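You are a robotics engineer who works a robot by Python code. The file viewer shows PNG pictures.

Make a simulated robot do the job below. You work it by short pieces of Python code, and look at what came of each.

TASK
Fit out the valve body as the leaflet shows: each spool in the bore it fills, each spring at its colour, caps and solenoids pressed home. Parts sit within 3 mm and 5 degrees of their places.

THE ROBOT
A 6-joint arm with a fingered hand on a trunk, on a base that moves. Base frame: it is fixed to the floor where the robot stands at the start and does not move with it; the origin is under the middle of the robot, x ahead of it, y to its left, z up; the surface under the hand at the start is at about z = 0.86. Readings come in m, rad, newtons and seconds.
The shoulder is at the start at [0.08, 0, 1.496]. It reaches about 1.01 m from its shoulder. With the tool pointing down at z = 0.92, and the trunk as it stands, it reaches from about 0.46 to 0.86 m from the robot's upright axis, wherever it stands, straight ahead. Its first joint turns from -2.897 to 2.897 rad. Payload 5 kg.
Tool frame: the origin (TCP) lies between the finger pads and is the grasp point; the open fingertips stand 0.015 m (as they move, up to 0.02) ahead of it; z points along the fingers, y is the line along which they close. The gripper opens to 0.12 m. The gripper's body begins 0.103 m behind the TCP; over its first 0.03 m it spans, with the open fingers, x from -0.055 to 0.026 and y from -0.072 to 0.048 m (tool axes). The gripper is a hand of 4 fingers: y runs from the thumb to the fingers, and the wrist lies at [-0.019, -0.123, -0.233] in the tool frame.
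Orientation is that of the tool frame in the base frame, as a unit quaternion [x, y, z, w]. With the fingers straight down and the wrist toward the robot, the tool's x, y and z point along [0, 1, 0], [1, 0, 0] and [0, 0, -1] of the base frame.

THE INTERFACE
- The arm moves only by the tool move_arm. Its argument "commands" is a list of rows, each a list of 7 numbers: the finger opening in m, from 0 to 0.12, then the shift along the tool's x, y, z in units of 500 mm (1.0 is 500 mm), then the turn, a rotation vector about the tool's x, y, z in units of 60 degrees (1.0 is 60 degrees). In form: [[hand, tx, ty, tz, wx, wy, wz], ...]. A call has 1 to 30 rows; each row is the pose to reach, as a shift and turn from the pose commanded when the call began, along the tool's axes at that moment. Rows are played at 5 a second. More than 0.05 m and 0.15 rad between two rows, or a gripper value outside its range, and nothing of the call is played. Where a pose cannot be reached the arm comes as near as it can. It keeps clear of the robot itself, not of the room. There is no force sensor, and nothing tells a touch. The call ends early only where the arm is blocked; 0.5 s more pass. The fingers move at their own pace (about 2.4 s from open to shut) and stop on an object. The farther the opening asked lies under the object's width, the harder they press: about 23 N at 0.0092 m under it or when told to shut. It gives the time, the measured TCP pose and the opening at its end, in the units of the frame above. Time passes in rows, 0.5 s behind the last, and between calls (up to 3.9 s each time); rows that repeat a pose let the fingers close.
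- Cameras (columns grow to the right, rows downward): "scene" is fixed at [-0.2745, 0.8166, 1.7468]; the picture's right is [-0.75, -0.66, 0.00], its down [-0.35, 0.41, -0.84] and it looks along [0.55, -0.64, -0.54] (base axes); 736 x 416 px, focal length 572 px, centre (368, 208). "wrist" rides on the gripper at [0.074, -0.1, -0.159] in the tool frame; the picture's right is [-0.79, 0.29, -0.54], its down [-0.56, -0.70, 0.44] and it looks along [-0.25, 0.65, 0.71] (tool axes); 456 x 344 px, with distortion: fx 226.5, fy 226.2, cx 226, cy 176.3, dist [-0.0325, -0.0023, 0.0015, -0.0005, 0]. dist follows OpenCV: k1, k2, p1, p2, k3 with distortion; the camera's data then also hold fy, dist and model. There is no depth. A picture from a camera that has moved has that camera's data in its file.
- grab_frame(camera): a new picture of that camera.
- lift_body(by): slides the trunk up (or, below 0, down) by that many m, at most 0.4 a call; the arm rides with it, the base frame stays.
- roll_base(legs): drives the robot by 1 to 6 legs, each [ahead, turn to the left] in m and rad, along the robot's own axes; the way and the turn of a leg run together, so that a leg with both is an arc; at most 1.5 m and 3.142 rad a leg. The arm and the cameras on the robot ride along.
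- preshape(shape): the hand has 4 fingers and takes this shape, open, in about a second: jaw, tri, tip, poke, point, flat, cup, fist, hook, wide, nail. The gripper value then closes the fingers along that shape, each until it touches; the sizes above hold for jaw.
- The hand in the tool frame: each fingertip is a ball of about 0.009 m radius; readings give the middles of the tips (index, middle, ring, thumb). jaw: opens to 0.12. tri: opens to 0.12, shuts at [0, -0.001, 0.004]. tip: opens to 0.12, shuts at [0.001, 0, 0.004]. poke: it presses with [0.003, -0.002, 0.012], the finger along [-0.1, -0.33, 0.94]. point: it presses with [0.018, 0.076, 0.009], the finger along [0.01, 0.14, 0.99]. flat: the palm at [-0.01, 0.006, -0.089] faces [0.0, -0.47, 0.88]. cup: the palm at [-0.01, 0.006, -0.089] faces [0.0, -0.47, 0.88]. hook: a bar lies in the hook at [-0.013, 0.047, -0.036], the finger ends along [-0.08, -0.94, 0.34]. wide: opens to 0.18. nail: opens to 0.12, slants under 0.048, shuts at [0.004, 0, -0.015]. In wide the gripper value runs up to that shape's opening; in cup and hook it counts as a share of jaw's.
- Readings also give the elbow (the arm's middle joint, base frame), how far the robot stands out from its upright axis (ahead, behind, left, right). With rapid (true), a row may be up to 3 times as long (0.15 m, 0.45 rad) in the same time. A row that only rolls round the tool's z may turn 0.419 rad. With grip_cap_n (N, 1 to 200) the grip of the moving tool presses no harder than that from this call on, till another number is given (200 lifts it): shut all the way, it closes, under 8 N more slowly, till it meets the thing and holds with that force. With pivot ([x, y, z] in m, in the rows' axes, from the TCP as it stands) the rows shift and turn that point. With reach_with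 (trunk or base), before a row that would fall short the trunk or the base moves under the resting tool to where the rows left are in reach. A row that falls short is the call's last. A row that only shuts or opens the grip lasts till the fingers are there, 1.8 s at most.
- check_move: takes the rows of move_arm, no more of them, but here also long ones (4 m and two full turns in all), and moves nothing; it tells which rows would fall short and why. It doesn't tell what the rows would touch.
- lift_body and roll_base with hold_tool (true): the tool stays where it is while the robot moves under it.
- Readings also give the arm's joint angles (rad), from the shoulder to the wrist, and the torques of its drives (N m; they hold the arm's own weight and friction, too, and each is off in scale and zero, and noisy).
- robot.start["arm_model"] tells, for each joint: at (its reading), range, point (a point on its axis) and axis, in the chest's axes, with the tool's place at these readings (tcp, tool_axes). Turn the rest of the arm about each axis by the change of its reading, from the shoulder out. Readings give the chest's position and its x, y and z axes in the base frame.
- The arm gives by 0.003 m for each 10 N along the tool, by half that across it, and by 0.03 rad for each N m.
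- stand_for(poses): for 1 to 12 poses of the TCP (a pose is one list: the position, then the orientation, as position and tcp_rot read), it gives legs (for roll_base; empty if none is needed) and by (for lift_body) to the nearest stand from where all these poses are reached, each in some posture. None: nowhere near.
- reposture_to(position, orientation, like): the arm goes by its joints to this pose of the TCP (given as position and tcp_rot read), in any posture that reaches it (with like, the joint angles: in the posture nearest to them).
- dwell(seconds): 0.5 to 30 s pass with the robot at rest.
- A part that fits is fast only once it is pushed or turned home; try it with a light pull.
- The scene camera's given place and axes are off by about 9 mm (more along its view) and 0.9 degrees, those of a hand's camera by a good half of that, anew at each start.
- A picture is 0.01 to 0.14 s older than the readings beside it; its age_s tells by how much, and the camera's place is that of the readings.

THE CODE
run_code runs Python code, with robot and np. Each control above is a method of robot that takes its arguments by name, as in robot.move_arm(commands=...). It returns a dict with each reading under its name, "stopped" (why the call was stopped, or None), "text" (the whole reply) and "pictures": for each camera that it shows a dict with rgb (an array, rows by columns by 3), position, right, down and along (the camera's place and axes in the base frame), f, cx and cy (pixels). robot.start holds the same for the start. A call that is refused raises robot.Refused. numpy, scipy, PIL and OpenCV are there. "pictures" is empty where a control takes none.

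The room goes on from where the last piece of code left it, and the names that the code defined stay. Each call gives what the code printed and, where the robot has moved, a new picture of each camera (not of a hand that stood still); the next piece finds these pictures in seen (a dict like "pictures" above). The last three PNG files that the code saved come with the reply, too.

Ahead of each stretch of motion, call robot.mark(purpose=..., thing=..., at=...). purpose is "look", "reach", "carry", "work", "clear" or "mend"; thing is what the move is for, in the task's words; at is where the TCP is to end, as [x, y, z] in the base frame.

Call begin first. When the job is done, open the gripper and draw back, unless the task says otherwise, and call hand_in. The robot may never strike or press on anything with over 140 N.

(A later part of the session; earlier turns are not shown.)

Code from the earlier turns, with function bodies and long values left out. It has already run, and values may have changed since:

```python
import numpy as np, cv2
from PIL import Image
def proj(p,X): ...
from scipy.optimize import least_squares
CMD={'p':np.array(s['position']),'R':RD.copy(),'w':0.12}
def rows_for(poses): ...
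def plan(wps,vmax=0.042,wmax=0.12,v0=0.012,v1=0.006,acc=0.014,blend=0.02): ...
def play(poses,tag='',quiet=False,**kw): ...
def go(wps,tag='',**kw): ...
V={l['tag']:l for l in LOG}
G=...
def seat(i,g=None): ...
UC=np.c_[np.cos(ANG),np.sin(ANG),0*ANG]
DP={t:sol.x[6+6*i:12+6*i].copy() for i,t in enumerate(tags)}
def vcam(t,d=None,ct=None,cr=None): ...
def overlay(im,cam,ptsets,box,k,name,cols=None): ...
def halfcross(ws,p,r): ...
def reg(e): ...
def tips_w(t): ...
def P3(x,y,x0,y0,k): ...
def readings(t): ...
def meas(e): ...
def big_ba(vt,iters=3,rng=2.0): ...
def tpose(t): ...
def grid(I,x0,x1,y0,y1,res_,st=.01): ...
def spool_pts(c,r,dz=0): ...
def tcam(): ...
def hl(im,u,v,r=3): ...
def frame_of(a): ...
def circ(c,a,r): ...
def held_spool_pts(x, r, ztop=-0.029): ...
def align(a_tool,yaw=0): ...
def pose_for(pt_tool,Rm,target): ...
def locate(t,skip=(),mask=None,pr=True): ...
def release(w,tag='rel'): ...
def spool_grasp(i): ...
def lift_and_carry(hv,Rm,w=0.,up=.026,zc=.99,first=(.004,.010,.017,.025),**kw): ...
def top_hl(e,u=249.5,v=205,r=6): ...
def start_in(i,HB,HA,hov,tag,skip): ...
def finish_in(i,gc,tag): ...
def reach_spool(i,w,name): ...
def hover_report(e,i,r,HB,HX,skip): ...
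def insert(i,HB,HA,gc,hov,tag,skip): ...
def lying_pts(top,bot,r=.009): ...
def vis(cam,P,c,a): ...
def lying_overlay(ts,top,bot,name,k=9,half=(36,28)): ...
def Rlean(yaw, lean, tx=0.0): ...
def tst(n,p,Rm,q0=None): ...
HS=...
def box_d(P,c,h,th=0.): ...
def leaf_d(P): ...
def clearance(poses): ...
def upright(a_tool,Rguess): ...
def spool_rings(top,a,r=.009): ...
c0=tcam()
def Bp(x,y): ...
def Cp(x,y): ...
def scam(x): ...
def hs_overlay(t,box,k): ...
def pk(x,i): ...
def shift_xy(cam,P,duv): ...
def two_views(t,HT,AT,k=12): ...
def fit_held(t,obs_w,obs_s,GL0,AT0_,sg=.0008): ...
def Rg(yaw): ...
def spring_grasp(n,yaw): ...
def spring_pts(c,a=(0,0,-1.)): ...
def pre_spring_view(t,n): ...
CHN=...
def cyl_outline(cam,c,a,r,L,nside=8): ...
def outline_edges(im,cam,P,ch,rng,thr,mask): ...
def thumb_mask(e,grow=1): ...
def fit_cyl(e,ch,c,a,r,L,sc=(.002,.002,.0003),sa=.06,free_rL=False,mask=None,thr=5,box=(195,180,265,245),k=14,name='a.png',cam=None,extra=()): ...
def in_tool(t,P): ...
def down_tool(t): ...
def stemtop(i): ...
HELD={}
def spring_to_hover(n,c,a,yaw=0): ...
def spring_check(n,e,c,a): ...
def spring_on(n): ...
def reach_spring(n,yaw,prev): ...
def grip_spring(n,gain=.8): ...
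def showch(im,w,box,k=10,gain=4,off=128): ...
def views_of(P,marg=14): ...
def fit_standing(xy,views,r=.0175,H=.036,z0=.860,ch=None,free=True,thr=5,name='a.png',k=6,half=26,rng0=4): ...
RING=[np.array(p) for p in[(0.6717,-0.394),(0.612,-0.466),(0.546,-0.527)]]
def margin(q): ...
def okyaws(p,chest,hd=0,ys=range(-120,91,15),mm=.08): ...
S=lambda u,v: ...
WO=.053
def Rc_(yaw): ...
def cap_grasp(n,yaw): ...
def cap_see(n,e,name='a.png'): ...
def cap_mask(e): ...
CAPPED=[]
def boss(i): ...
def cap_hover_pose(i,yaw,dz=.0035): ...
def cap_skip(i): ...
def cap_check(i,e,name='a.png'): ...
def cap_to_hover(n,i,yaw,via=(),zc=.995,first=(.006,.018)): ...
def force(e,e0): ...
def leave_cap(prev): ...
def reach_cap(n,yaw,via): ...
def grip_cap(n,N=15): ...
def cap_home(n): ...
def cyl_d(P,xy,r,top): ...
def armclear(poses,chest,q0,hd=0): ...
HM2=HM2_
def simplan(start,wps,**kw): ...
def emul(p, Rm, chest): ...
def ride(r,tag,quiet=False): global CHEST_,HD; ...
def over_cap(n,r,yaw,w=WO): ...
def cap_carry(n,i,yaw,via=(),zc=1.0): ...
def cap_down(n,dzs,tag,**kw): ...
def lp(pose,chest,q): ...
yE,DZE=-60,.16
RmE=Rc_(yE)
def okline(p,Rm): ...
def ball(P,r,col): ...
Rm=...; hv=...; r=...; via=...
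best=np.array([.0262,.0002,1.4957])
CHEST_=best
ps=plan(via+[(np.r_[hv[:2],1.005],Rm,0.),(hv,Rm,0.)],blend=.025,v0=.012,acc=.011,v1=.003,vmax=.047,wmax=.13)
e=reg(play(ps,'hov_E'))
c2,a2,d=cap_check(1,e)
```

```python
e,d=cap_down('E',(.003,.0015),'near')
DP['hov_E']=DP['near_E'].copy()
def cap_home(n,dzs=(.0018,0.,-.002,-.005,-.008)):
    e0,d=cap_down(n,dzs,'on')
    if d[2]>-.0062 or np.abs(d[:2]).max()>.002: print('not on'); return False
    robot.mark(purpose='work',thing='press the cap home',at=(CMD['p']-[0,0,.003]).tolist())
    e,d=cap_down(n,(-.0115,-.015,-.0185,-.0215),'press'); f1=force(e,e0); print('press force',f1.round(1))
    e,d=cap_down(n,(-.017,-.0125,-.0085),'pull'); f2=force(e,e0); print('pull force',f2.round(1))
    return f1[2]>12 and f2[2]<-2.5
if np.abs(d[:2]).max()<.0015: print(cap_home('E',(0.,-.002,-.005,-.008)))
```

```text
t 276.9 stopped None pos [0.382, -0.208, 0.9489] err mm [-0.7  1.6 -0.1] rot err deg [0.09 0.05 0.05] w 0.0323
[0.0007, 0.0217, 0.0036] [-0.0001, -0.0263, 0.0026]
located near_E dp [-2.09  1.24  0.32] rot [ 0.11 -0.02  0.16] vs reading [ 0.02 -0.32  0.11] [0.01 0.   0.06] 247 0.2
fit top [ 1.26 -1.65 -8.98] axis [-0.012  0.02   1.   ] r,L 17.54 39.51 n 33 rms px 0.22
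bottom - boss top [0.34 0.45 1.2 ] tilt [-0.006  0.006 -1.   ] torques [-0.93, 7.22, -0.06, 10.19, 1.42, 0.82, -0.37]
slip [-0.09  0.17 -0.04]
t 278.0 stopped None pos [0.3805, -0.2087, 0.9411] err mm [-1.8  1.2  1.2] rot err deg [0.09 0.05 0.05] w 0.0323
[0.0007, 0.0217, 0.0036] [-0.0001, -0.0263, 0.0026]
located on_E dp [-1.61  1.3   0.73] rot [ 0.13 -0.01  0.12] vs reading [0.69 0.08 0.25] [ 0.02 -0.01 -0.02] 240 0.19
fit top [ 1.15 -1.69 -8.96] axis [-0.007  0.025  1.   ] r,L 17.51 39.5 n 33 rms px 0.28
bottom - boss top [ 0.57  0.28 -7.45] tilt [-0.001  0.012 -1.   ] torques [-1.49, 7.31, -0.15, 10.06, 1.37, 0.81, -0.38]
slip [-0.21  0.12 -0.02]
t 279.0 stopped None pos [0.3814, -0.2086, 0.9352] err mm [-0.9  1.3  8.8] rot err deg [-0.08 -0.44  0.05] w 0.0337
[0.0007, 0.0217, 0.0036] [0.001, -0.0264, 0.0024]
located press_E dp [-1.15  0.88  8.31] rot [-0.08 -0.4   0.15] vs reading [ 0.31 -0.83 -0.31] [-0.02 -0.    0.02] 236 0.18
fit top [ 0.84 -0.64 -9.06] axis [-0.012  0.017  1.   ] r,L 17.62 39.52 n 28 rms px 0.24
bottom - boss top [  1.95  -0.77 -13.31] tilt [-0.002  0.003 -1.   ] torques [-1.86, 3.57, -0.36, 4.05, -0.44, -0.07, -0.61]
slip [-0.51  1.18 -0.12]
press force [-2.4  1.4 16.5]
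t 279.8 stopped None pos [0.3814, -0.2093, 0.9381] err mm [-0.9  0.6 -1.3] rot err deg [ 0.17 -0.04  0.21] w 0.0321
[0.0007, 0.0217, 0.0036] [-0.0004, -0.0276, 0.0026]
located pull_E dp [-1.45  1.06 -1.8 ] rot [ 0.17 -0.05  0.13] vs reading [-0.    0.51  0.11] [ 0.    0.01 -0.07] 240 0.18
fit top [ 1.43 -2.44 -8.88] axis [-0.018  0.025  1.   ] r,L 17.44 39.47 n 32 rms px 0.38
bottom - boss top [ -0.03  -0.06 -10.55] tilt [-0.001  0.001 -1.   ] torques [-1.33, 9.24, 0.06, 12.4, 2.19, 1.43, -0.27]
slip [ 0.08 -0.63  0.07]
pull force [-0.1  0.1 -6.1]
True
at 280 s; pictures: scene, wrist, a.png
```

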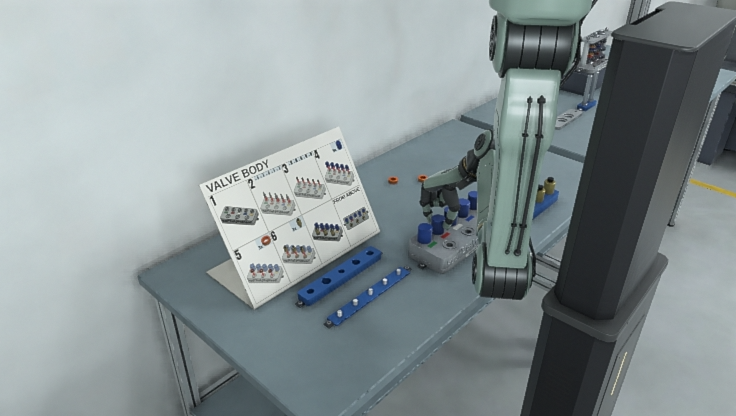

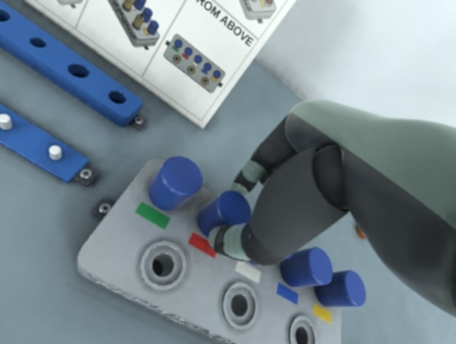

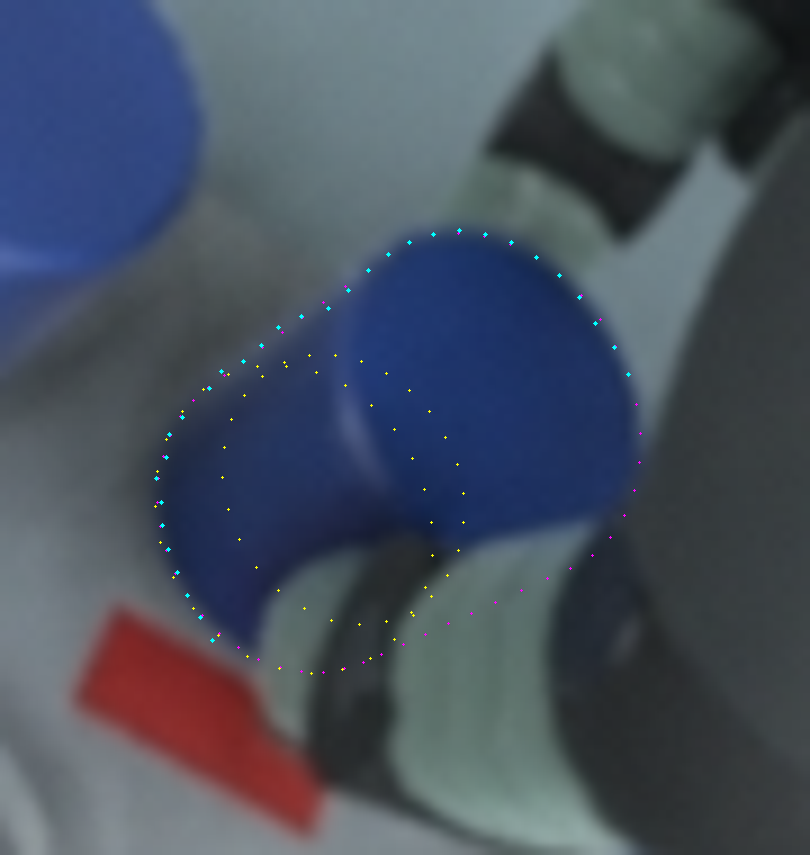

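```python
CAPPED.append(1)
def crop(t,box,k): return cv2.resize(V[t]['pictures']['wrist']['rgb'][box[1]:box[3],box[0]:box[2]],None,fx=k,fy=k,interpolation=cv2.INTER_CUBIC)
Image.fromarray(np.hstack([crop('pre_B',(0,40,50,100),12),crop('over_C',(10,294,70,344),12)[:, :600] if False else np.pad(crop('over_C',(10,304,70,344),12),((0,240),(0,0),(0,0)))])).save('a.png')
Image.fromarray(np.hstack([crop('pull_B',(30,240,110,320),9),crop('pull_D',(180,255,260,335),9)])).save('b.png')
Image.fromarray(np.hstack([crop('pre1',(265,55,315,105),12),crop('pre_green',(280,5,330,55),12)])).save('c.png')
for i in range(3): print(i,views_of(np.r_[RING[i],.865]))
```

```text
Traceback (most recent call last):
  File "code136", line 6, in <module>
    for i in range(3): print(i,views_of(np.r_[RING[i],.865]))
                               ~~~~~~~~^^^^^^^^^^^^^^^^^^^^^
  File "code99", line 15, in views_of
    cam=vcam(t,DP[t]); X=np.array(P)-cam['position']; z=X@cam['along']
               ~~^^^
KeyError: 'rel_green'
at 280 s; pictures: a.png, b.png, c.png
```

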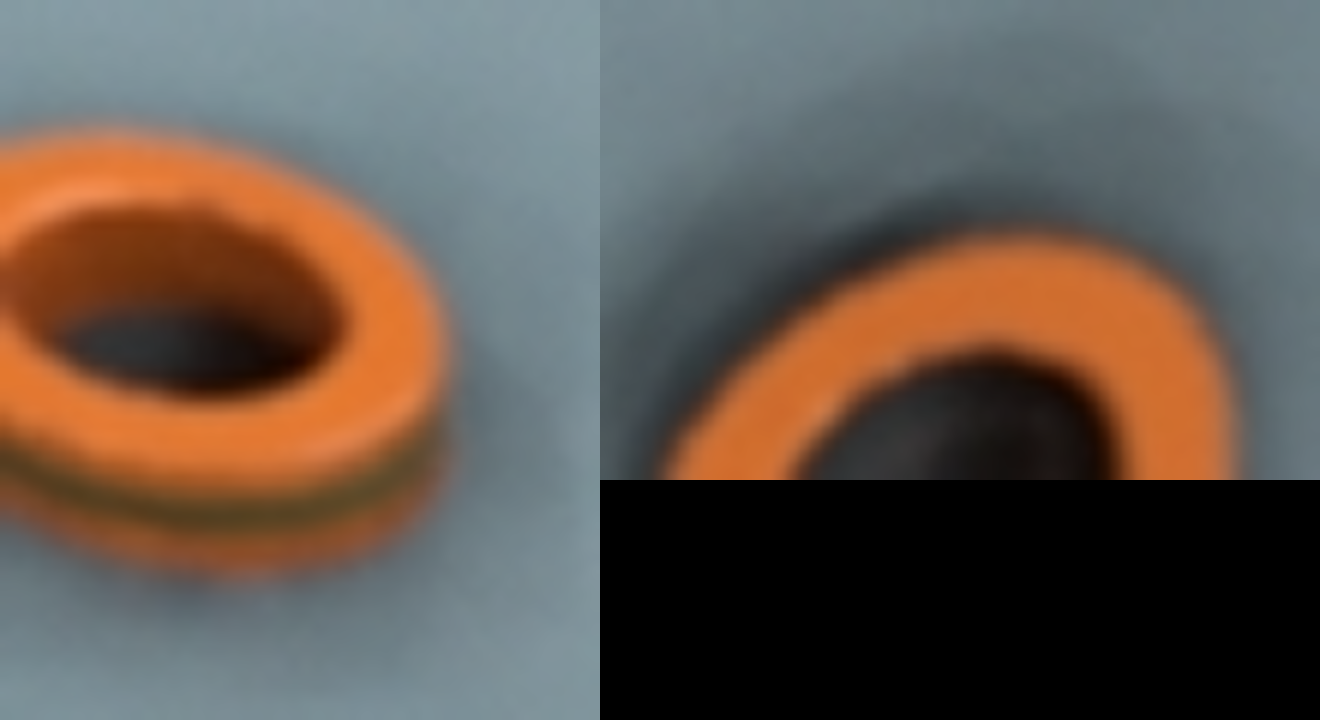

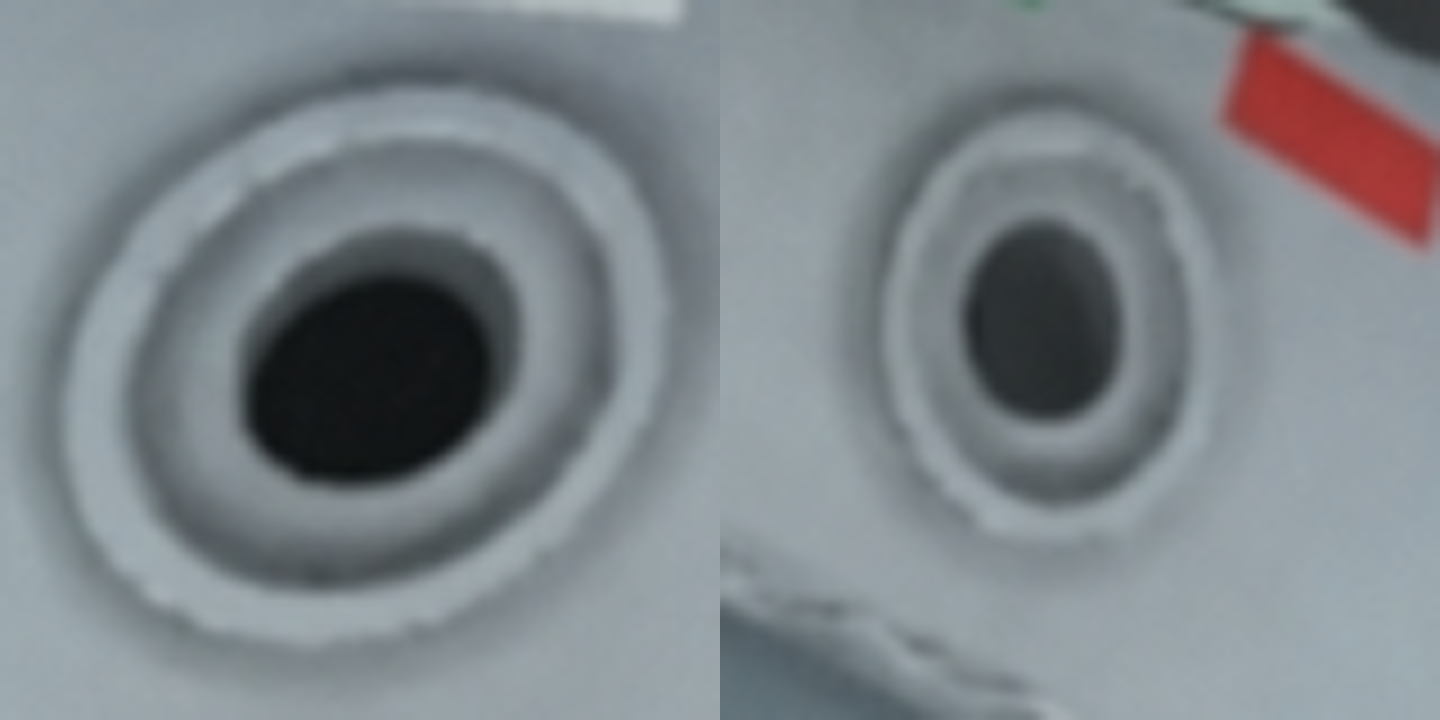

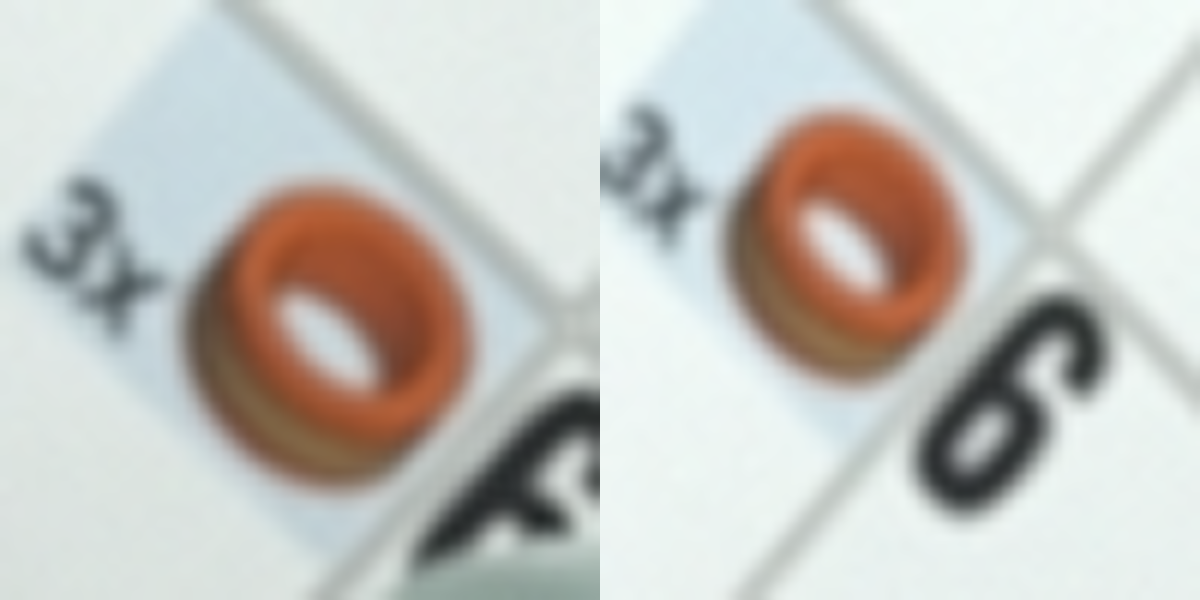

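```python
for t in V:
    if t not in DP:
        try: DP[t]=meas(V[t])[0]
        except Exception as ex: print(t,ex)
OR=np.array([1,0,-1.]); CHN['orange']=OR
for i in range(3): print(i,[(a,b,c,float(d)) for a,b,c,d in views_of(np.r_[RING[i],.865]) if d<.45])
HM2_=HM2.copy(); HM2=np.zeros_like(HM2)
x2=fit_standing(RING[2],['pre_B','grip_B','over_C','S:start','S:pre_B'],r=.015,H=.009,ch=OR,name='a.png',half=24,k=7,thr=15)
x1=fit_standing(RING[1],['pre_A','hov_B','pull_B','down_yellow','S:start','S:pre_B'],r=x2[2],H=x2[3],ch=OR,name='b.png',half=16,k=10,thr=15)
x0=fit_standing(RING[0],['hov_B','pull_B','hov_C','down_yellow','S:start','S:pre_B'],r=x2[2],H=x2[3],ch=OR,name=None,thr=15)
HM2=HM2_
t='pull_B'; s1=seat(1)*[1,1,0]
overlay(V[t]['pictures']['wrist']['rgb'],vcam(t),[s1+[0,0,G['zs']]+UC*r_ for r_ in(.0155,G['rs'])]+[s1+[0,0,G['zh']]+UC*G['rh']],(30,240,110,320),10,'c.png')
```

```text
0 [('hov_yellow', 189, 80, 0.43), ('on_yellow', 189, 78, 0.42), ('down_yellow', 193, 70, 0.41), ('rel_yellow', 193, 70, 0.41), ('hov_B', 205, 75, 0.42), ('on_B', 207, 72, 0.42), ('press_B', 207, 70, 0.41), ('pull_B', 207, 70, 0.41), ('rel_B', 207, 71, 0.41)]
1 [('look2', 335, 302, 0.41), ('hov_yellow', 226, 113, 0.44), ('on_yellow', 227, 112, 0.43), ('down_yellow', 232, 105, 0.42), ('rel_yellow', 232, 105, 0.42), ('hov_B', 239, 112, 0.43), ('on_B', 241, 109, 0.42), ('press_B', 242, 108, 0.42), ('pull_B', 242, 108, 0.42), ('rel_B', 242, 108, 0.42)]
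2 [('pre5', 414, 315, 0.42), ('grip5', 418, 316, 0.42), ('lift4', 420, 329, 0.44), ('pre_A', 362, 252, 0.34), ('grip_A', 362, 253, 0.34), ('grip_B', 21, 67, 0.18)]
xy [ 0.5452 -0.5269] r,H [14.71 10.12] view shifts [[1.0, 0.1], [0.3, -0.2], [-1.4, 0.1], [-0.0, 0.0], [-0.1, 0.1]]
xy [ 0.6099 -0.464 ] r,H [14.18 10.99] view shifts [[0.0, 0.0], [-0.0, -0.2], [0.1, -0.1], [0.3, 0.3], [-0.1, -0.0], [-0.1, 0.1]]
xy [ 0.6732 -0.3949] r,H [14.05 11.23] view shifts [[0.0, -0.2], [0.0, -0.1], [0.1, 0.0], [0.2, 0.2], [-0.2, 0.1], [-0.1, 0.0]]
at 280 s; pictures: a.png, b.png, c.png
```

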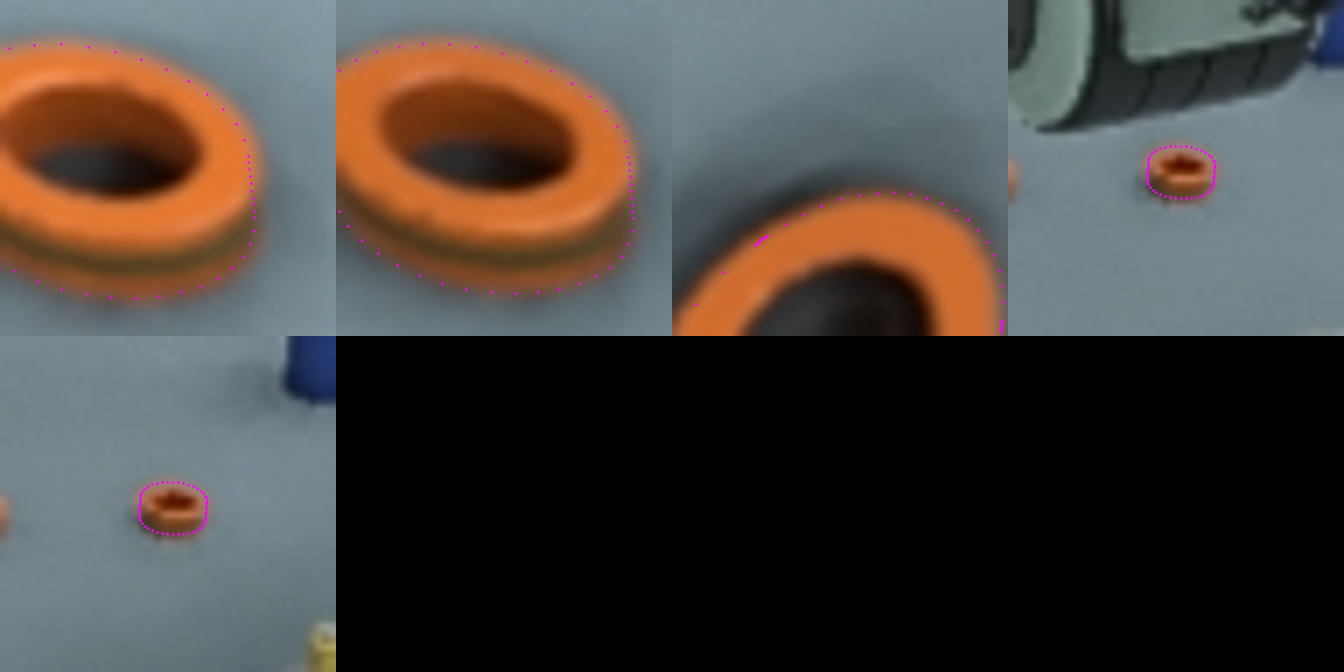

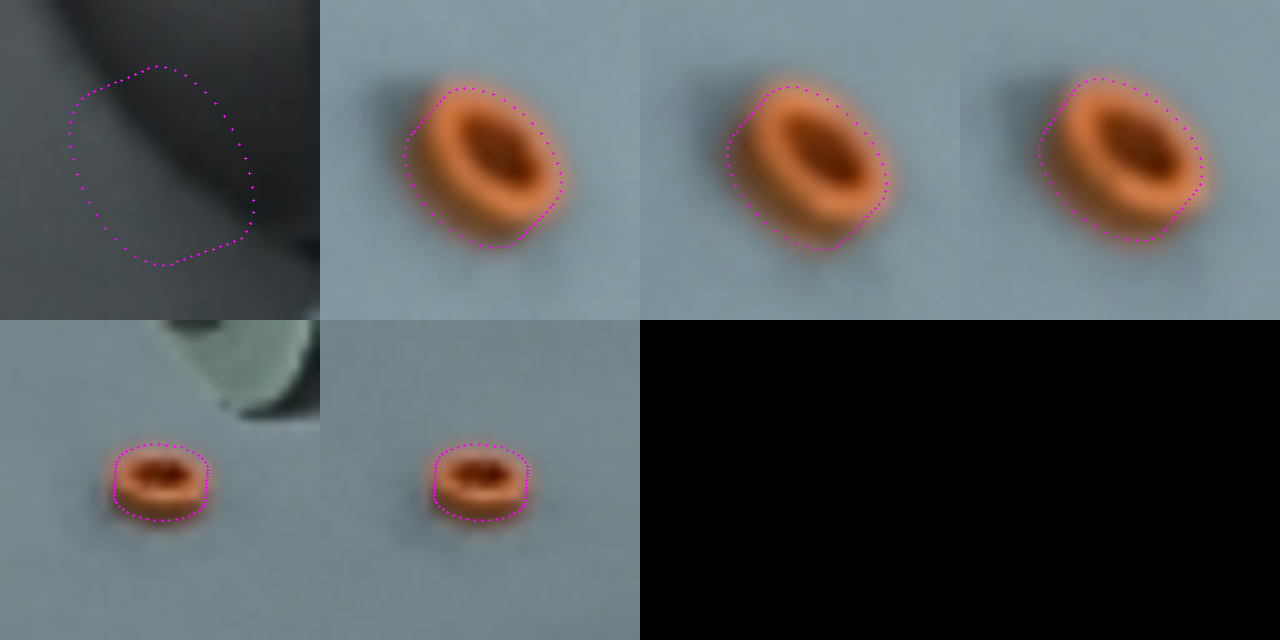

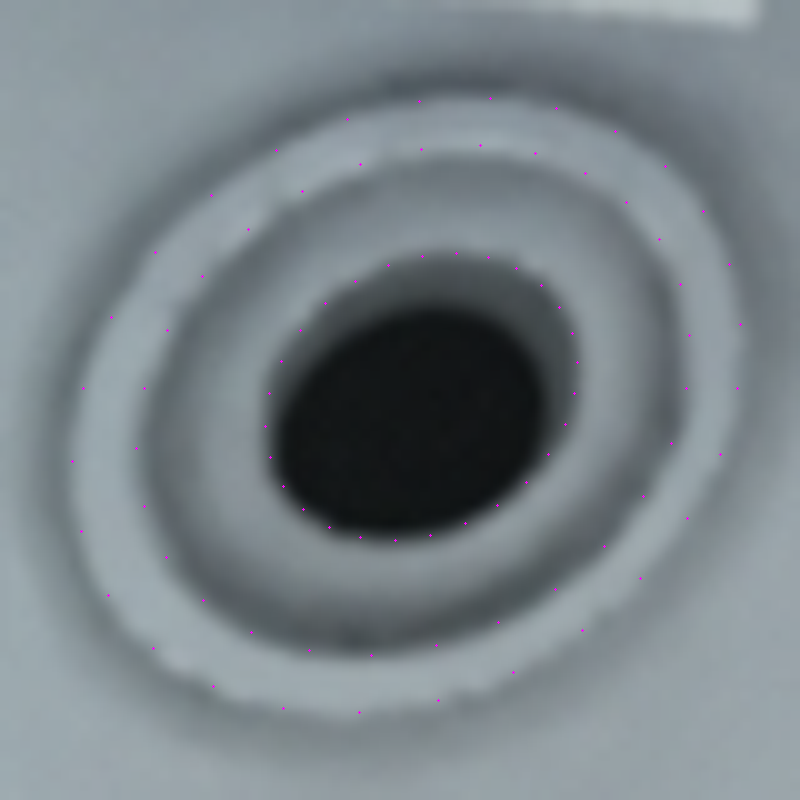

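```python
RING=[x0[:2],x1[:2],x2[:2]]
for t in ['preE','gripE','setE','relE','preT','gripT','preT2','gripT2','liftT2','preE2','gripE2','setE2','relE2','preT3','gripT3','liftT3']:
    e=V[t]; tw=tips_w(t); zt=e['cmd'][1][:,2]
    print(t,e['shape'],e['width'],'tool z',zt.round(2),'tool y',e['cmd'][1][:,1].round(2),'tips z',tw[[0,3],2].round(4),'DP',(DP[t][:3]*1000).round(1),e['joint torques'])
Image.fromarray(np.hstack([crop('preE',(170,150,280,290),6),crop('gripT2',(170,150,280,290),6)])).save('a.png')
sc=V['out_E']['pictures']['scene']['rgb']; Image.fromarray(cv2.resize(sc[135:205,130:200],None,fx=12,fy=12,interpolation=cv2.INTER_CUBIC)).save('b.png')
```

```text
preE tip 0.0871 tool z [ 0.37 -0.04 -0.93] tool y [ 0.08  1.   -0.01] tips z [0.8844 0.8875] DP [ 0.6  0.6 -1. ] [-1.68, 22.03, -0.12, 9.96, 1.66, 0.1, -0.31]
gripE tip 0.0643 tool z [ 0.37 -0.04 -0.93] tool y [ 0.08  1.   -0.01] tips z [0.8708 0.874 ] DP [-0.   0.8  0.2] [-1.26, 22.5, -0.12, 9.83, 1.66, 0.14, -0.39]
setE tip 0.0638 tool z [ 0.37 -0.04 -0.93] tool y [ 0.08  1.   -0.01] tips z [0.8706 0.8737] DP [ 1.4  0.3 -0.6] [-1.11, 22.55, -0.02, 9.79, 1.52, -0.28, -0.27]
relE tip 0.0841 tool z [ 0.37 -0.04 -0.93] tool y [ 0.08  1.   -0.01] tips z [0.8697 0.873 ] DP [ 1.2  0.4 -0.7] [-1.37, 23.14, -0.15, 9.51, 1.66, -0.31, -0.3]
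preT tip 0.0347 tool z [-0.05 -0.63 -0.78] tool y [ 1.   -0.07 -0.  ] tips z [0.8894 0.892 ] DP [ 0.1  0.9 -0.6] [-1.32, 17.23, -0.13, 10.65, -0.42, 1.19, -0.26]
gripT tip 0.0118 tool z [-0.05 -0.63 -0.78] tool y [ 1.   -0.07  0.  ] tips z [0.8696 0.8722] DP [-0.1  0.1  0.9] [-2.05, 15.95, -0.02, 10.28, -0.18, 0.83, -0.23]
preT2 tip 0.0297 tool z [ 0.01 -0.66 -0.75] tool y [ 0.99 -0.08  0.08] tips z [0.8868 0.8853] DP [0.4 0.5 0.1] [-1.29, 15.97, -0.14, 11.29, -0.44, 1.03, -0.36]
gripT2 tip 0.0207 tool z [ 0.01 -0.66 -0.75] tool y [ 0.99 -0.08  0.08] tips z [0.8717 0.8725] DP [0.8 1.6 1.3] [-1.33, 14.83, -0.2, 9.31, -0.06, 0.74, -0.22]
liftT2 tip 0.0149 tool z [ 0.01 -0.66 -0.75] tool y [ 0.99 -0.08  0.08] tips z [0.8786 0.8783] DP [1.6 1.2 0.3] [-1.47, 16.94, -0.03, 11.0, -0.42, 0.9, -0.36]
preE2 tip 0.0835 tool z [ 0.34 -0.03 -0.94] tool y [0.08 1.   0.  ] tips z [0.8881 0.8889] DP [-1.   0.8  0.9] [-1.39, 22.55, 0.04, 9.87, 1.56, -0.41, -0.29]
gripE2 tip 0.064 tool z [ 0.34 -0.03 -0.94] tool y [0.08 1.   0.  ] tips z [0.8704 0.8718] DP [-0.1  0.8 -0.8] [-1.22, 23.98, -0.08, 9.03, 1.52, -0.24, -0.39]
setE2 tip 0.0639 tool z [ 0.34 -0.01 -0.94] tool y [0.04 1.   0.  ] tips z [0.8941 0.8959] DP [0.  0.4 0.8] [-1.63, 19.99, -0.23, 10.35, 1.77, 0.11, -0.29]
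relE2 tip 0.0864 tool z [ 0.34 -0.01 -0.94] tool y [0.04 1.   0.  ] tips z [0.8897 0.8906] DP [-0.1  0.9  0. ] [-1.41, 19.07, -0.06, 9.97, 1.54, 0.03, -0.35]
preT3 tip 0.0327 tool z [ 0.21 -0.64 -0.74] tool y [ 0.95 -0.03  0.3 ] tips z [0.9156 0.9012] DP [-0.3  1.   0.3] [-1.34, 13.85, 0.07, 11.28, -0.93, 0.6, -0.31]
gripT3 tip 0.0171 tool z [ 0.21 -0.64 -0.74] tool y [ 0.95 -0.03  0.3 ] tips z [0.8924 0.8852] DP [ 0.4 -0.5 -0.6] [-1.8, 14.98, 0.06, 10.92, -1.06, 0.54, -0.28]
liftT3 tip 0.0157 tool z [ 0.21 -0.64 -0.74] tool y [ 0.95 -0.03  0.3 ] tips z [0.901  0.8939] DP [-0.  -0.3  0.1] [-1.52, 14.46, -0.09, 11.62, -1.1, 0.5, -0.33]
at 280 s; pictures: a.png, b.png
```

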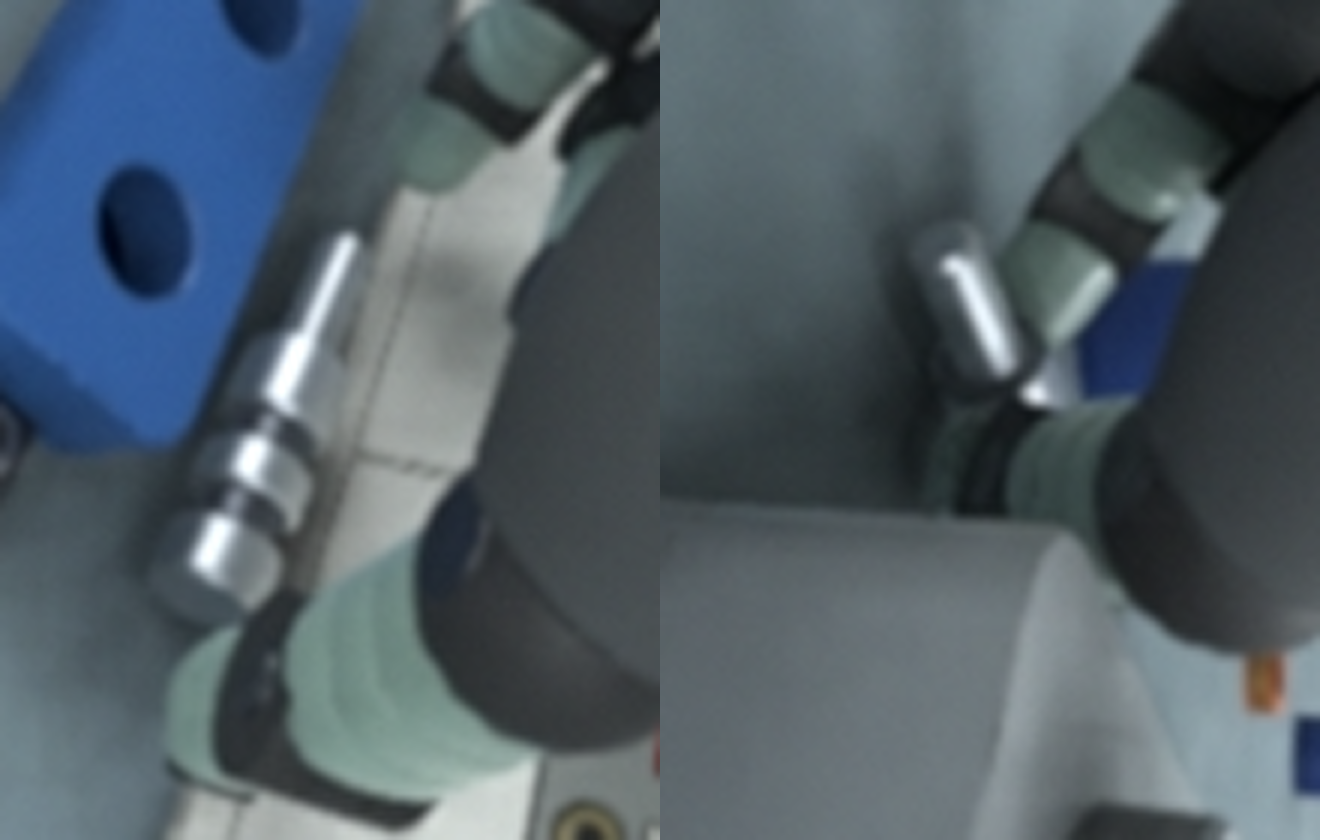

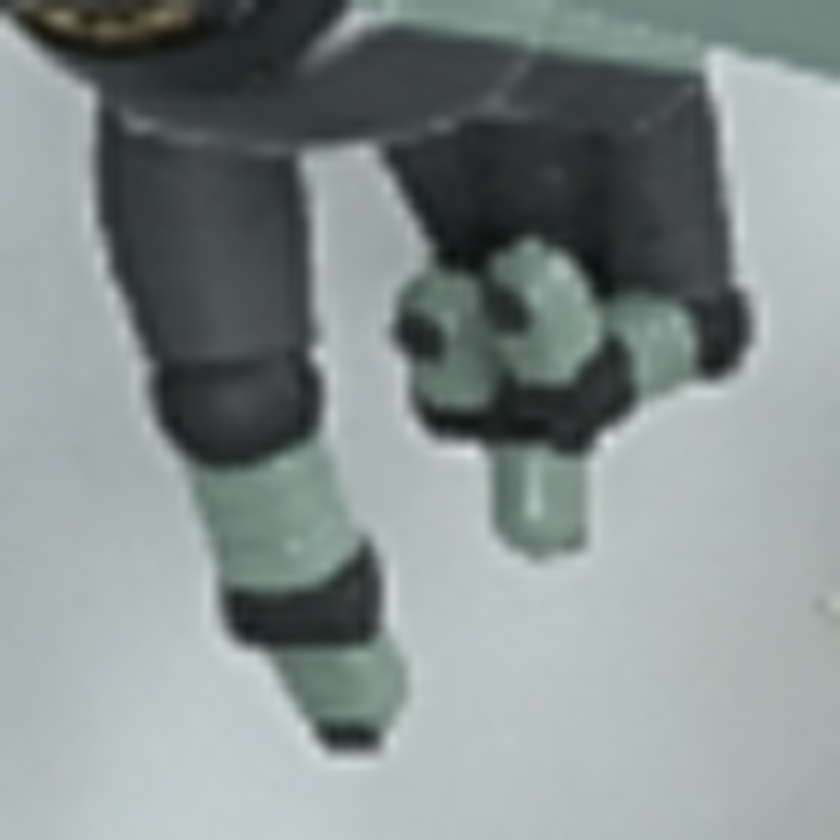

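```python
RR,HR=.0147,.0105; WR=.046; GCR=np.array([.0006,-.001,.0042]); ZP=.8720
def Rr_(yaw): return align([0,.015,1.],yaw)
def ring_grasp(k,yaw): return pose_for(GCR,Rr_(yaw),np.r_[RING[k],ZP])
RBOX=(185,185,255,250)
def ring_see(k,e,free=False):
    t=e['tag']; DP[t]=meas(e)[0]; ct_=in_tool(t,np.r_[RING[k],.86+HR]); print('DP',(DP[t][:3]*1000).round(1),'predicted top in tool',(ct_*1000).round(2),'tips z',tips_w(t)[[0,3],2].round(4))
    c,a,r_,L_=fit_cyl(e,OR,ct_,down_tool(t),RR,HR,sa=.003,name='a.png',k=12,box=RBOX,sc=(.003,.003,.0003),free_rL=free,thr=12,mask=cap_mask(e))
    p_,R_=tpose(t); RING[k]=(p_+R_@c)[:2]; dx=c-GCR; dx[2]=0; print('ring at',RING[k].round(4),'offset from grip centre',(dx*1000).round(2))
    HELD.update(c=c,a=a,dx=dx); return e
def reach_ring(k,yaw,via,up=.004,w0=.05,bias=(0,0,0),z1=.98):
    tp=ring_grasp(k,yaw)-np.array(bias); p0=CMD['p'].copy(); Rm=Rr_(yaw)
    ps=plan([(np.r_[p0[:2],z1],CMD['R'],w0)]+[(np.array(v),Rm,WR) for v in via]+[(tp+[0,0,.035],Rm,WR),(tp+[0,0,up],Rm,WR)],blend=.02,v1=.005)
    t=robot.check_move(commands=rows_for(ps))['text'].split('\n')[0]; print(len(ps),t,clearance(ps))
    if 'every row' not in t: return None
    robot.mark(purpose='reach',thing='seal',at=tp.tolist())
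    return reg(play(ps,'pre_r%d'%k))
leave_cap('E')
e=reach_ring(0,-25,[(.50,-.285,.975)],bias=(0,.002,0))
if e: ring_see(0,e,True)
```

```text
located rel_E dp [-0.92  1.18  0.85] rot [ 0.04 -0.04  0.12] vs reading [ 0.79 -0.92  0.74] [-0.01  0.01  0.03] 230 0.23
fit top [ 1.42 -2.75 -6.  ] axis [-0.022  0.03   0.999] r,L 17.41 39.48 n 30 rms px 0.34
released cap: off its place (mm) [0.16 0.08 0.22] axis [ 0.004 -0.005 -1.   ]
14 every row is in reach {'table': (52, 13, 11), 'body': (74, 0, 11), 'stems': (35, 0, 11), 'rack': (170, 0, 5), 'leaflet': (94, 10, 0), 'sol': (249, 0, 8), 'wall': (97, 12, 5)}
t 284.6 stopped None pos [0.6747, -0.3949, 0.8802] err mm [0.8 3.  0. ] rot err deg [ 0.41 -0.29  0.34] w 0.0473
DP [ 0.1  2.6 -0.1] predicted top in tool [-0.03 -0.77  9.58] tips z [0.8742 0.8767]
fit top [0.45 0.05 9.58] axis [-0.009  0.014  1.   ] r,L 14.57 11.63 n 40 rms px 0.3
ring at [ 0.6742 -0.3948] offset from grip centre [-0.15  1.05  0.  ]
at 285 s; pictures: scene, wrist, c.png, a.png
```

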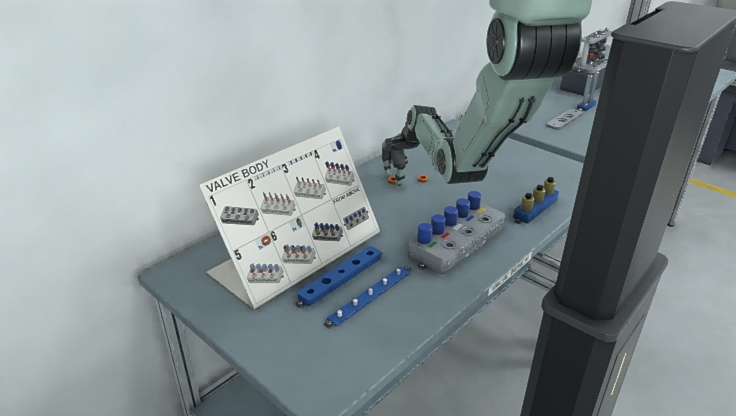

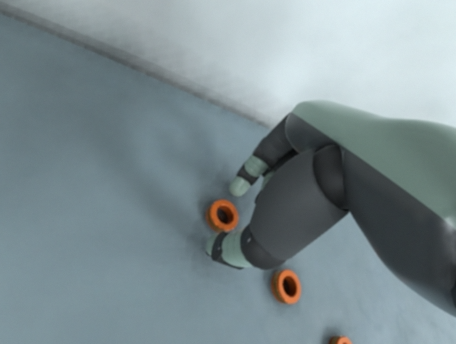

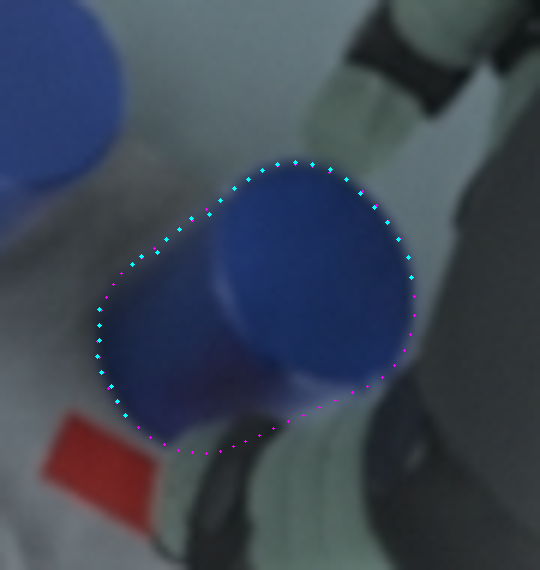

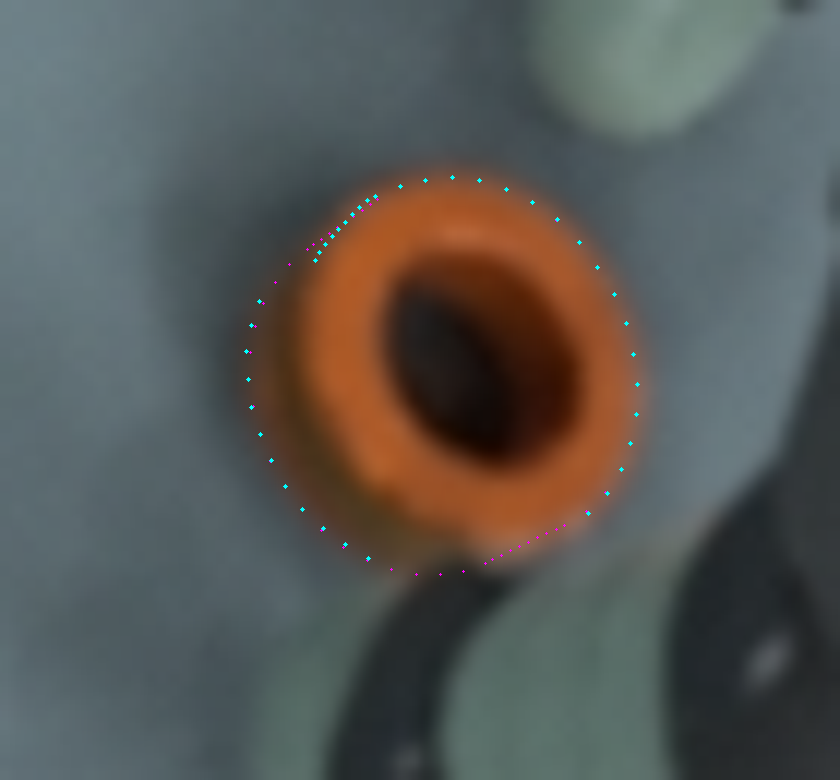

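```python
HR=.0118; RR=.0147
def Rr_(yaw): return align([0,.03,1.],yaw)
def ring_fit(e,c,a,name='a.png',sc=(.002,.002,.0004),sa=.04,k=12,extra=()):
    """outline plus the upper edge of the hole"""
    im=e['pictures']['wrist']['rgb']; mask=cap_mask(e); a=np.array(a,float); a/=np.linalg.norm(a); u,v,_=frame_of(a)
    un=lambda x:(c+x[:3],(a+u*x[3]+v*x[4])/np.linalg.norm(a+u*x[3]+v*x[4]))
    th=np.linspace(0,2*np.pi,24,endpoint=False)
    def hole(c_,a_,r_): u2,v2,_=frame_of(a_); return c_+a_*.0008+r_*(np.outer(np.cos(th),u2)+np.outer(np.sin(th),v2))
    x=np.zeros(8)
    for it in range(4):
        ol=lambda x:cyl_outline(c0,*un(x),RR+x[5],HR+x[6],nside=3); ho=lambda x:hole(*un(x),.0092+x[7])
        e1,n1,k1,_=outline_edges(im,c0,ol(x),OR,3 if it<2 else 1.5,10,mask)
        e2,n2,k2,_=outline_edges(im,c0,ho(x),-np.array([1.,0,0]),3 if it<2 else 1.5,10,mask)
        f=lambda x:np.r_[np.sum((proj(c0,ol(x)[k1])-e1[k1])*n1[k1],1)/.5,np.sum((proj(c0,ho(x)[k2])-e2[k2])*n2[k2],1)/.7,x[:3]/np.array(sc),x[3:5]/sa,x[5]/.0002,x[6]/.0003,x[7]/.0005]
        so=least_squares(f,x,loss='soft_l1',x_scale=1e-3); x=so.x
    c2,a2=un(x); print('ring top',(c2*1000).round(2),'axis',a2.round(3),'dr,dL,dri',(x[5:]*1000).round(2),k1.sum(),k2.sum(),'rms',(so.fun[:k1.sum()+k2.sum()].std()*.5).round(2))
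    if name:
        I=overlay(im,c0,[ol(x),ho(x)]+list(extra),RBOX,k,None,cols=[(255,0,255)]*2+[(255,255,0)]*len(extra))
        for uu,vv in np.vstack([e1[k1],e2[k2]]): cv2.circle(I,(int((uu-RBOX[0])*k),int((vv-RBOX[1])*k)),2,(0,255,255),-1)
        Image.fromarray(I).save(name)
    return c2,a2
def ring_see(k,e):
    t=e['tag']; DP[t]=meas(e)[0]; ct_=in_tool(t,np.r_[RING[k],.86+HR]); print('DP',(DP[t][:3]*1000).round(1),'predicted top in tool',(ct_*1000).round(2),'tips z',tips_w(t)[[0,3],2].round(4))
    c,a=ring_fit(e,ct_,down_tool(t),sc=(.003,.003,.0003),sa=.003,name='b.png',k=9)
    p_,R_=tpose(t); RING[k]=(p_+R_@c)[:2]; dx=c-GCR; dx[2]=0; print('ring at',RING[k].round(4),'offset from grip centre',(dx*1000).round(2))
    HELD.update(c=c,a=a,dx=dx); return e
def grip_ring(k,yaw,N=7):
    t='pre_r%d'%k; Rm=Rr_(yaw); tp=pose_for(GCR,Rm,np.r_[RING[k],.8716])-DP[t][:3]
    tp[:2]=CMD['p'][:2]+(tp-CMD['p'])[:2]*.8; print('move',((tp-CMD['p'])*1000).round(1))
    e=reg(play([((tp+CMD['p'])/2,Rm,.043),(tp,Rm,.040),(tp,Rm,0.)],'grip_r%d'%k,grip_cap_n=N)); t=e['tag']; DP[t]=meas(e)[0]
    ft=np.array(e['fingertips'])[[0,3]]; print(ft.tolist(),'tips z',tips_w(t)[[0,3],2].round(4),e['joint torques'],V['pre_r%d'%k]['joint torques'])
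    c=in_tool(t,np.r_[RING[k],.86+HR]); c[1]=ft.mean(0)[1]
    c,a=ring_fit(e,c,down_tool(t),name='c.png',k=9,sa=.02); HELD.update(c=c,a=a); return .02<e['width']<.032
ring_see(0,V['pre_r0']); print(grip_ring(0,-25))
```

```text
DP [ 0.1  2.6 -0.1] predicted top in tool [0.46 0.04 8.28] tips z [0.8742 0.8767]
ring top [ 0.89 -0.72  8.32] axis [-0.008  0.014  1.   ] dr,dL,dri [-0.22 -0.05 -0.29] 35 24 rms 0.26
ring at [ 0.6737 -0.3941] offset from grip centre [0.29 0.28 0.  ]
move [ 0.3  0.2 -4.3]
t 286.1 stopped None pos [0.6741, -0.3956, 0.8774] err mm [-0.2  2.1  1.5] rot err deg [-0.03 -0.3   0.41] w 0.0294
[[0.0006, 0.02, 0.0045], [0.0005, -0.0233, 0.0028]] tips z [0.8718 0.8746] [-1.47, 24.35, 0.08, 10.91, 0.65, 1.04, -0.37] [-0.96, 25.15, -0.07, 10.97, 0.86, 1.28, -0.37]
ring top [ 1.69 -1.51  5.06] axis [-0.003 -0.014  1.   ] dr,dL,dri [-0.07 -0.06 -0.18] 24 16 rms 0.34
True
at 286 s; pictures: scene, wrist, b.png, c.png
```

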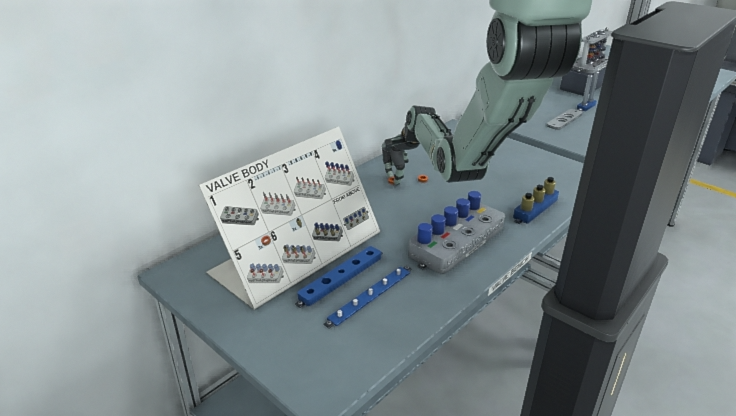

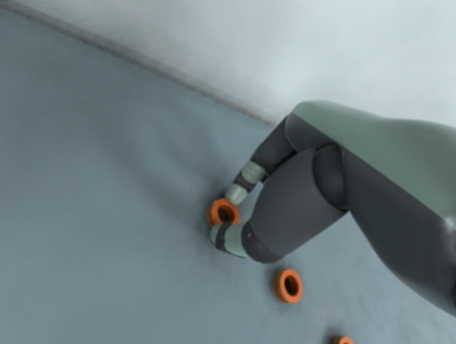

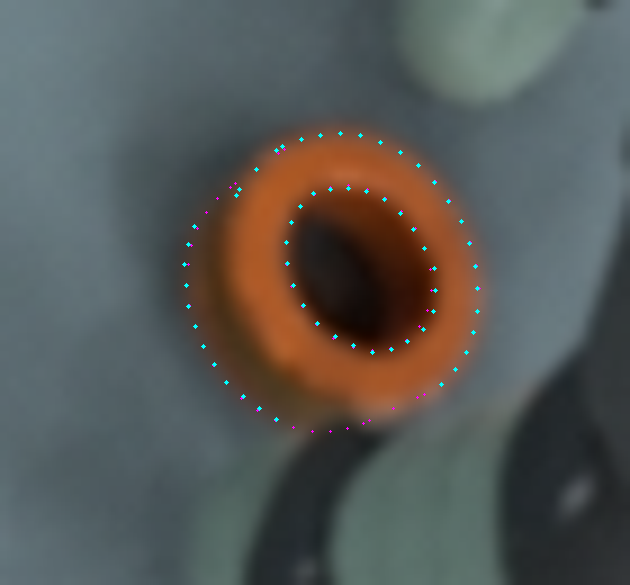

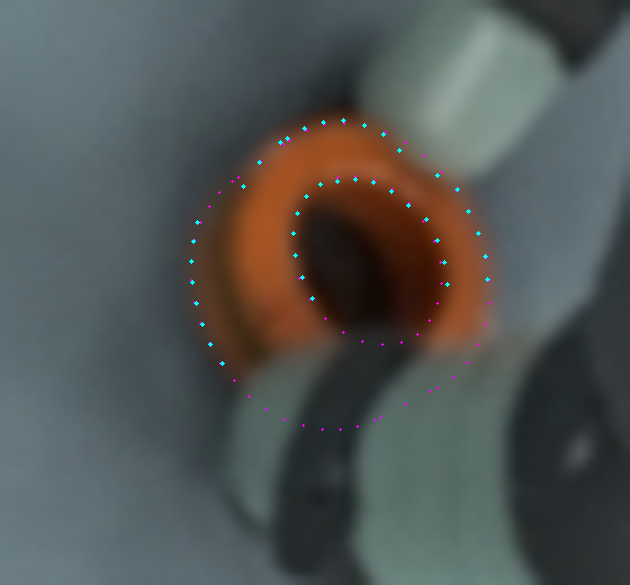

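```python
_cap_mask=cap_mask
def ring_mask(e):
    m=_cap_mask(e); u,v=proj(c0,np.array(e['fingertips'][0]))[0]; cv2.circle(m,(int(round(u)),int(round(v))),11,1,-1); return m
cap_mask=ring_mask
robot.mark(purpose='carry',thing='seal to its seat',at=[*seat(0)[:2],.924])
p0=CMD['p'].copy(); e=reg(play([(p0+[0,0,dz],CMD['R'],0.) for dz in(.004,.011,.02)],'lift_r0')); print(e['fingertips'])
c,a=ring_fit(e,HELD['c'],[0,.02,1],sa=.06,sc=(.002,.002,.001))
```

```text
t 287.2 stopped None pos [0.6742, -0.3959, 0.8972] err mm [-0.1  1.8  1.3] rot err deg [-0.03 -0.3   0.41] w 0.0168
[[0.0032, 0.0121, 0.0032], [-0.0109, -0.0041, -0.065], [-0.032, -0.0069, -0.0735], [0.0011, -0.0134, 0.0025]]
ring top [1.27 3.31 4.74] axis [-0.001  0.024  1.   ] dr,dL,dri [-0.02 -0.03  0.  ] 2 0 rms 0.4
at 288 s; pictures: scene, wrist, a.png
```

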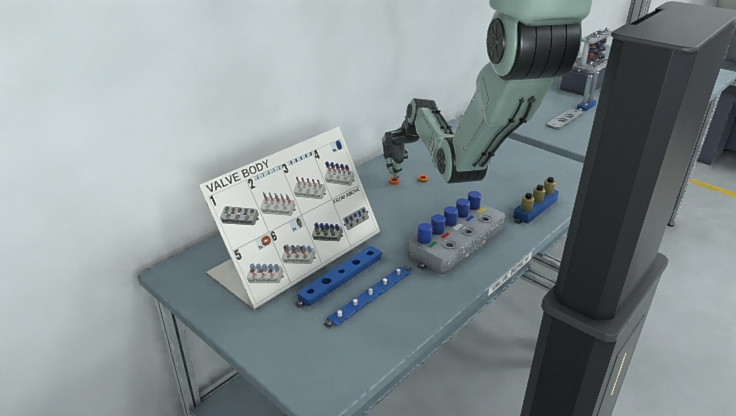

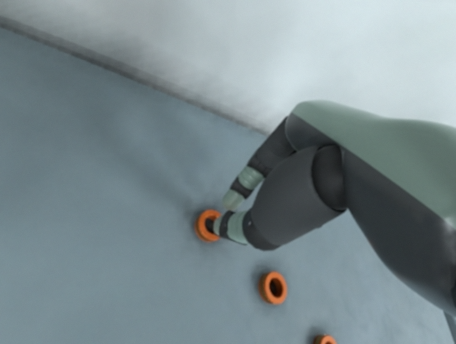

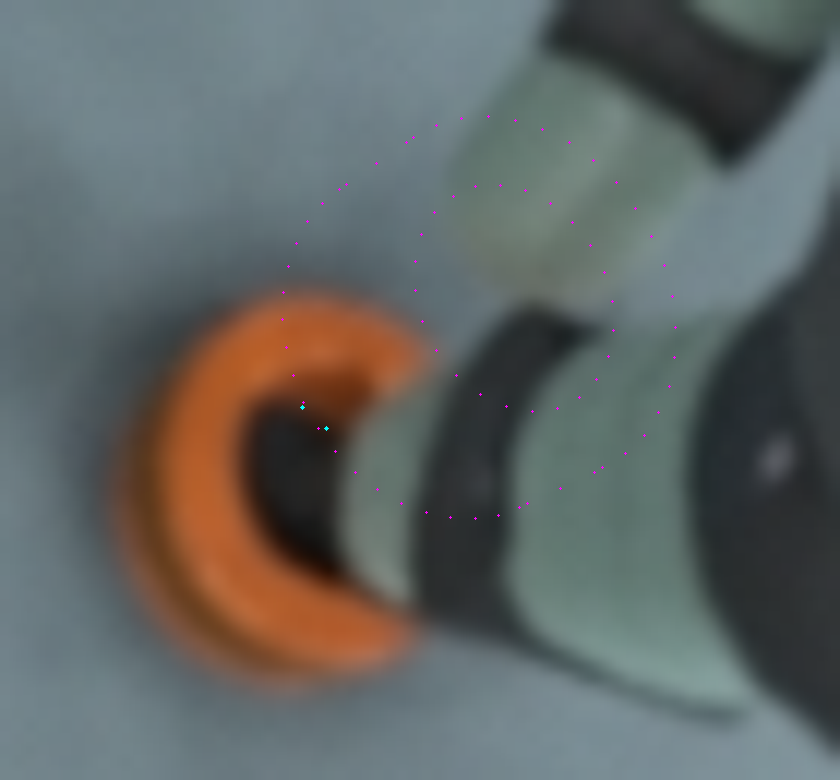

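```python
robot.mark(purpose='mend',thing='seal',at=[*RING[0],.865])
r=robot.preshape(shape='nail'); CMD['w']=.12; print(r['fingertips'],r['width'])
e=reg(play([(CMD['p'],CMD['R'],.040)],'nail0')); print(e['fingertips'],e['width'])
sc=e['pictures']['scene']['rgb']; Image.fromarray(cv2.resize(sc[120:195,360:435],None,fx=12,fy=12,interpolation=cv2.INTER_CUBIC)).save('b.png')
Image.fromarray(crop('nail0',(170,150,290,290),7)).save('a.png')
```

```text
[[-0.0003, 0.0617, 0.0055], [-0.0107, -0.004, -0.0549], [-0.0339, -0.0085, -0.0644], [-0.0003, -0.0662, 0.0031]] 0.1105
t 291.0 stopped None pos [0.6743, -0.3959, 0.897] err mm [0.  1.8 1.1] rot err deg [-0.03 -0.3   0.41] w 0.0403
[[0.0029, 0.0294, -0.0149], [-0.0124, -0.0032, -0.0549], [-0.0321, -0.0081, -0.0645], [0.0031, -0.0293, -0.0177]] 0.0403
at 291 s; pictures: scene, wrist, b.png, a.png
```

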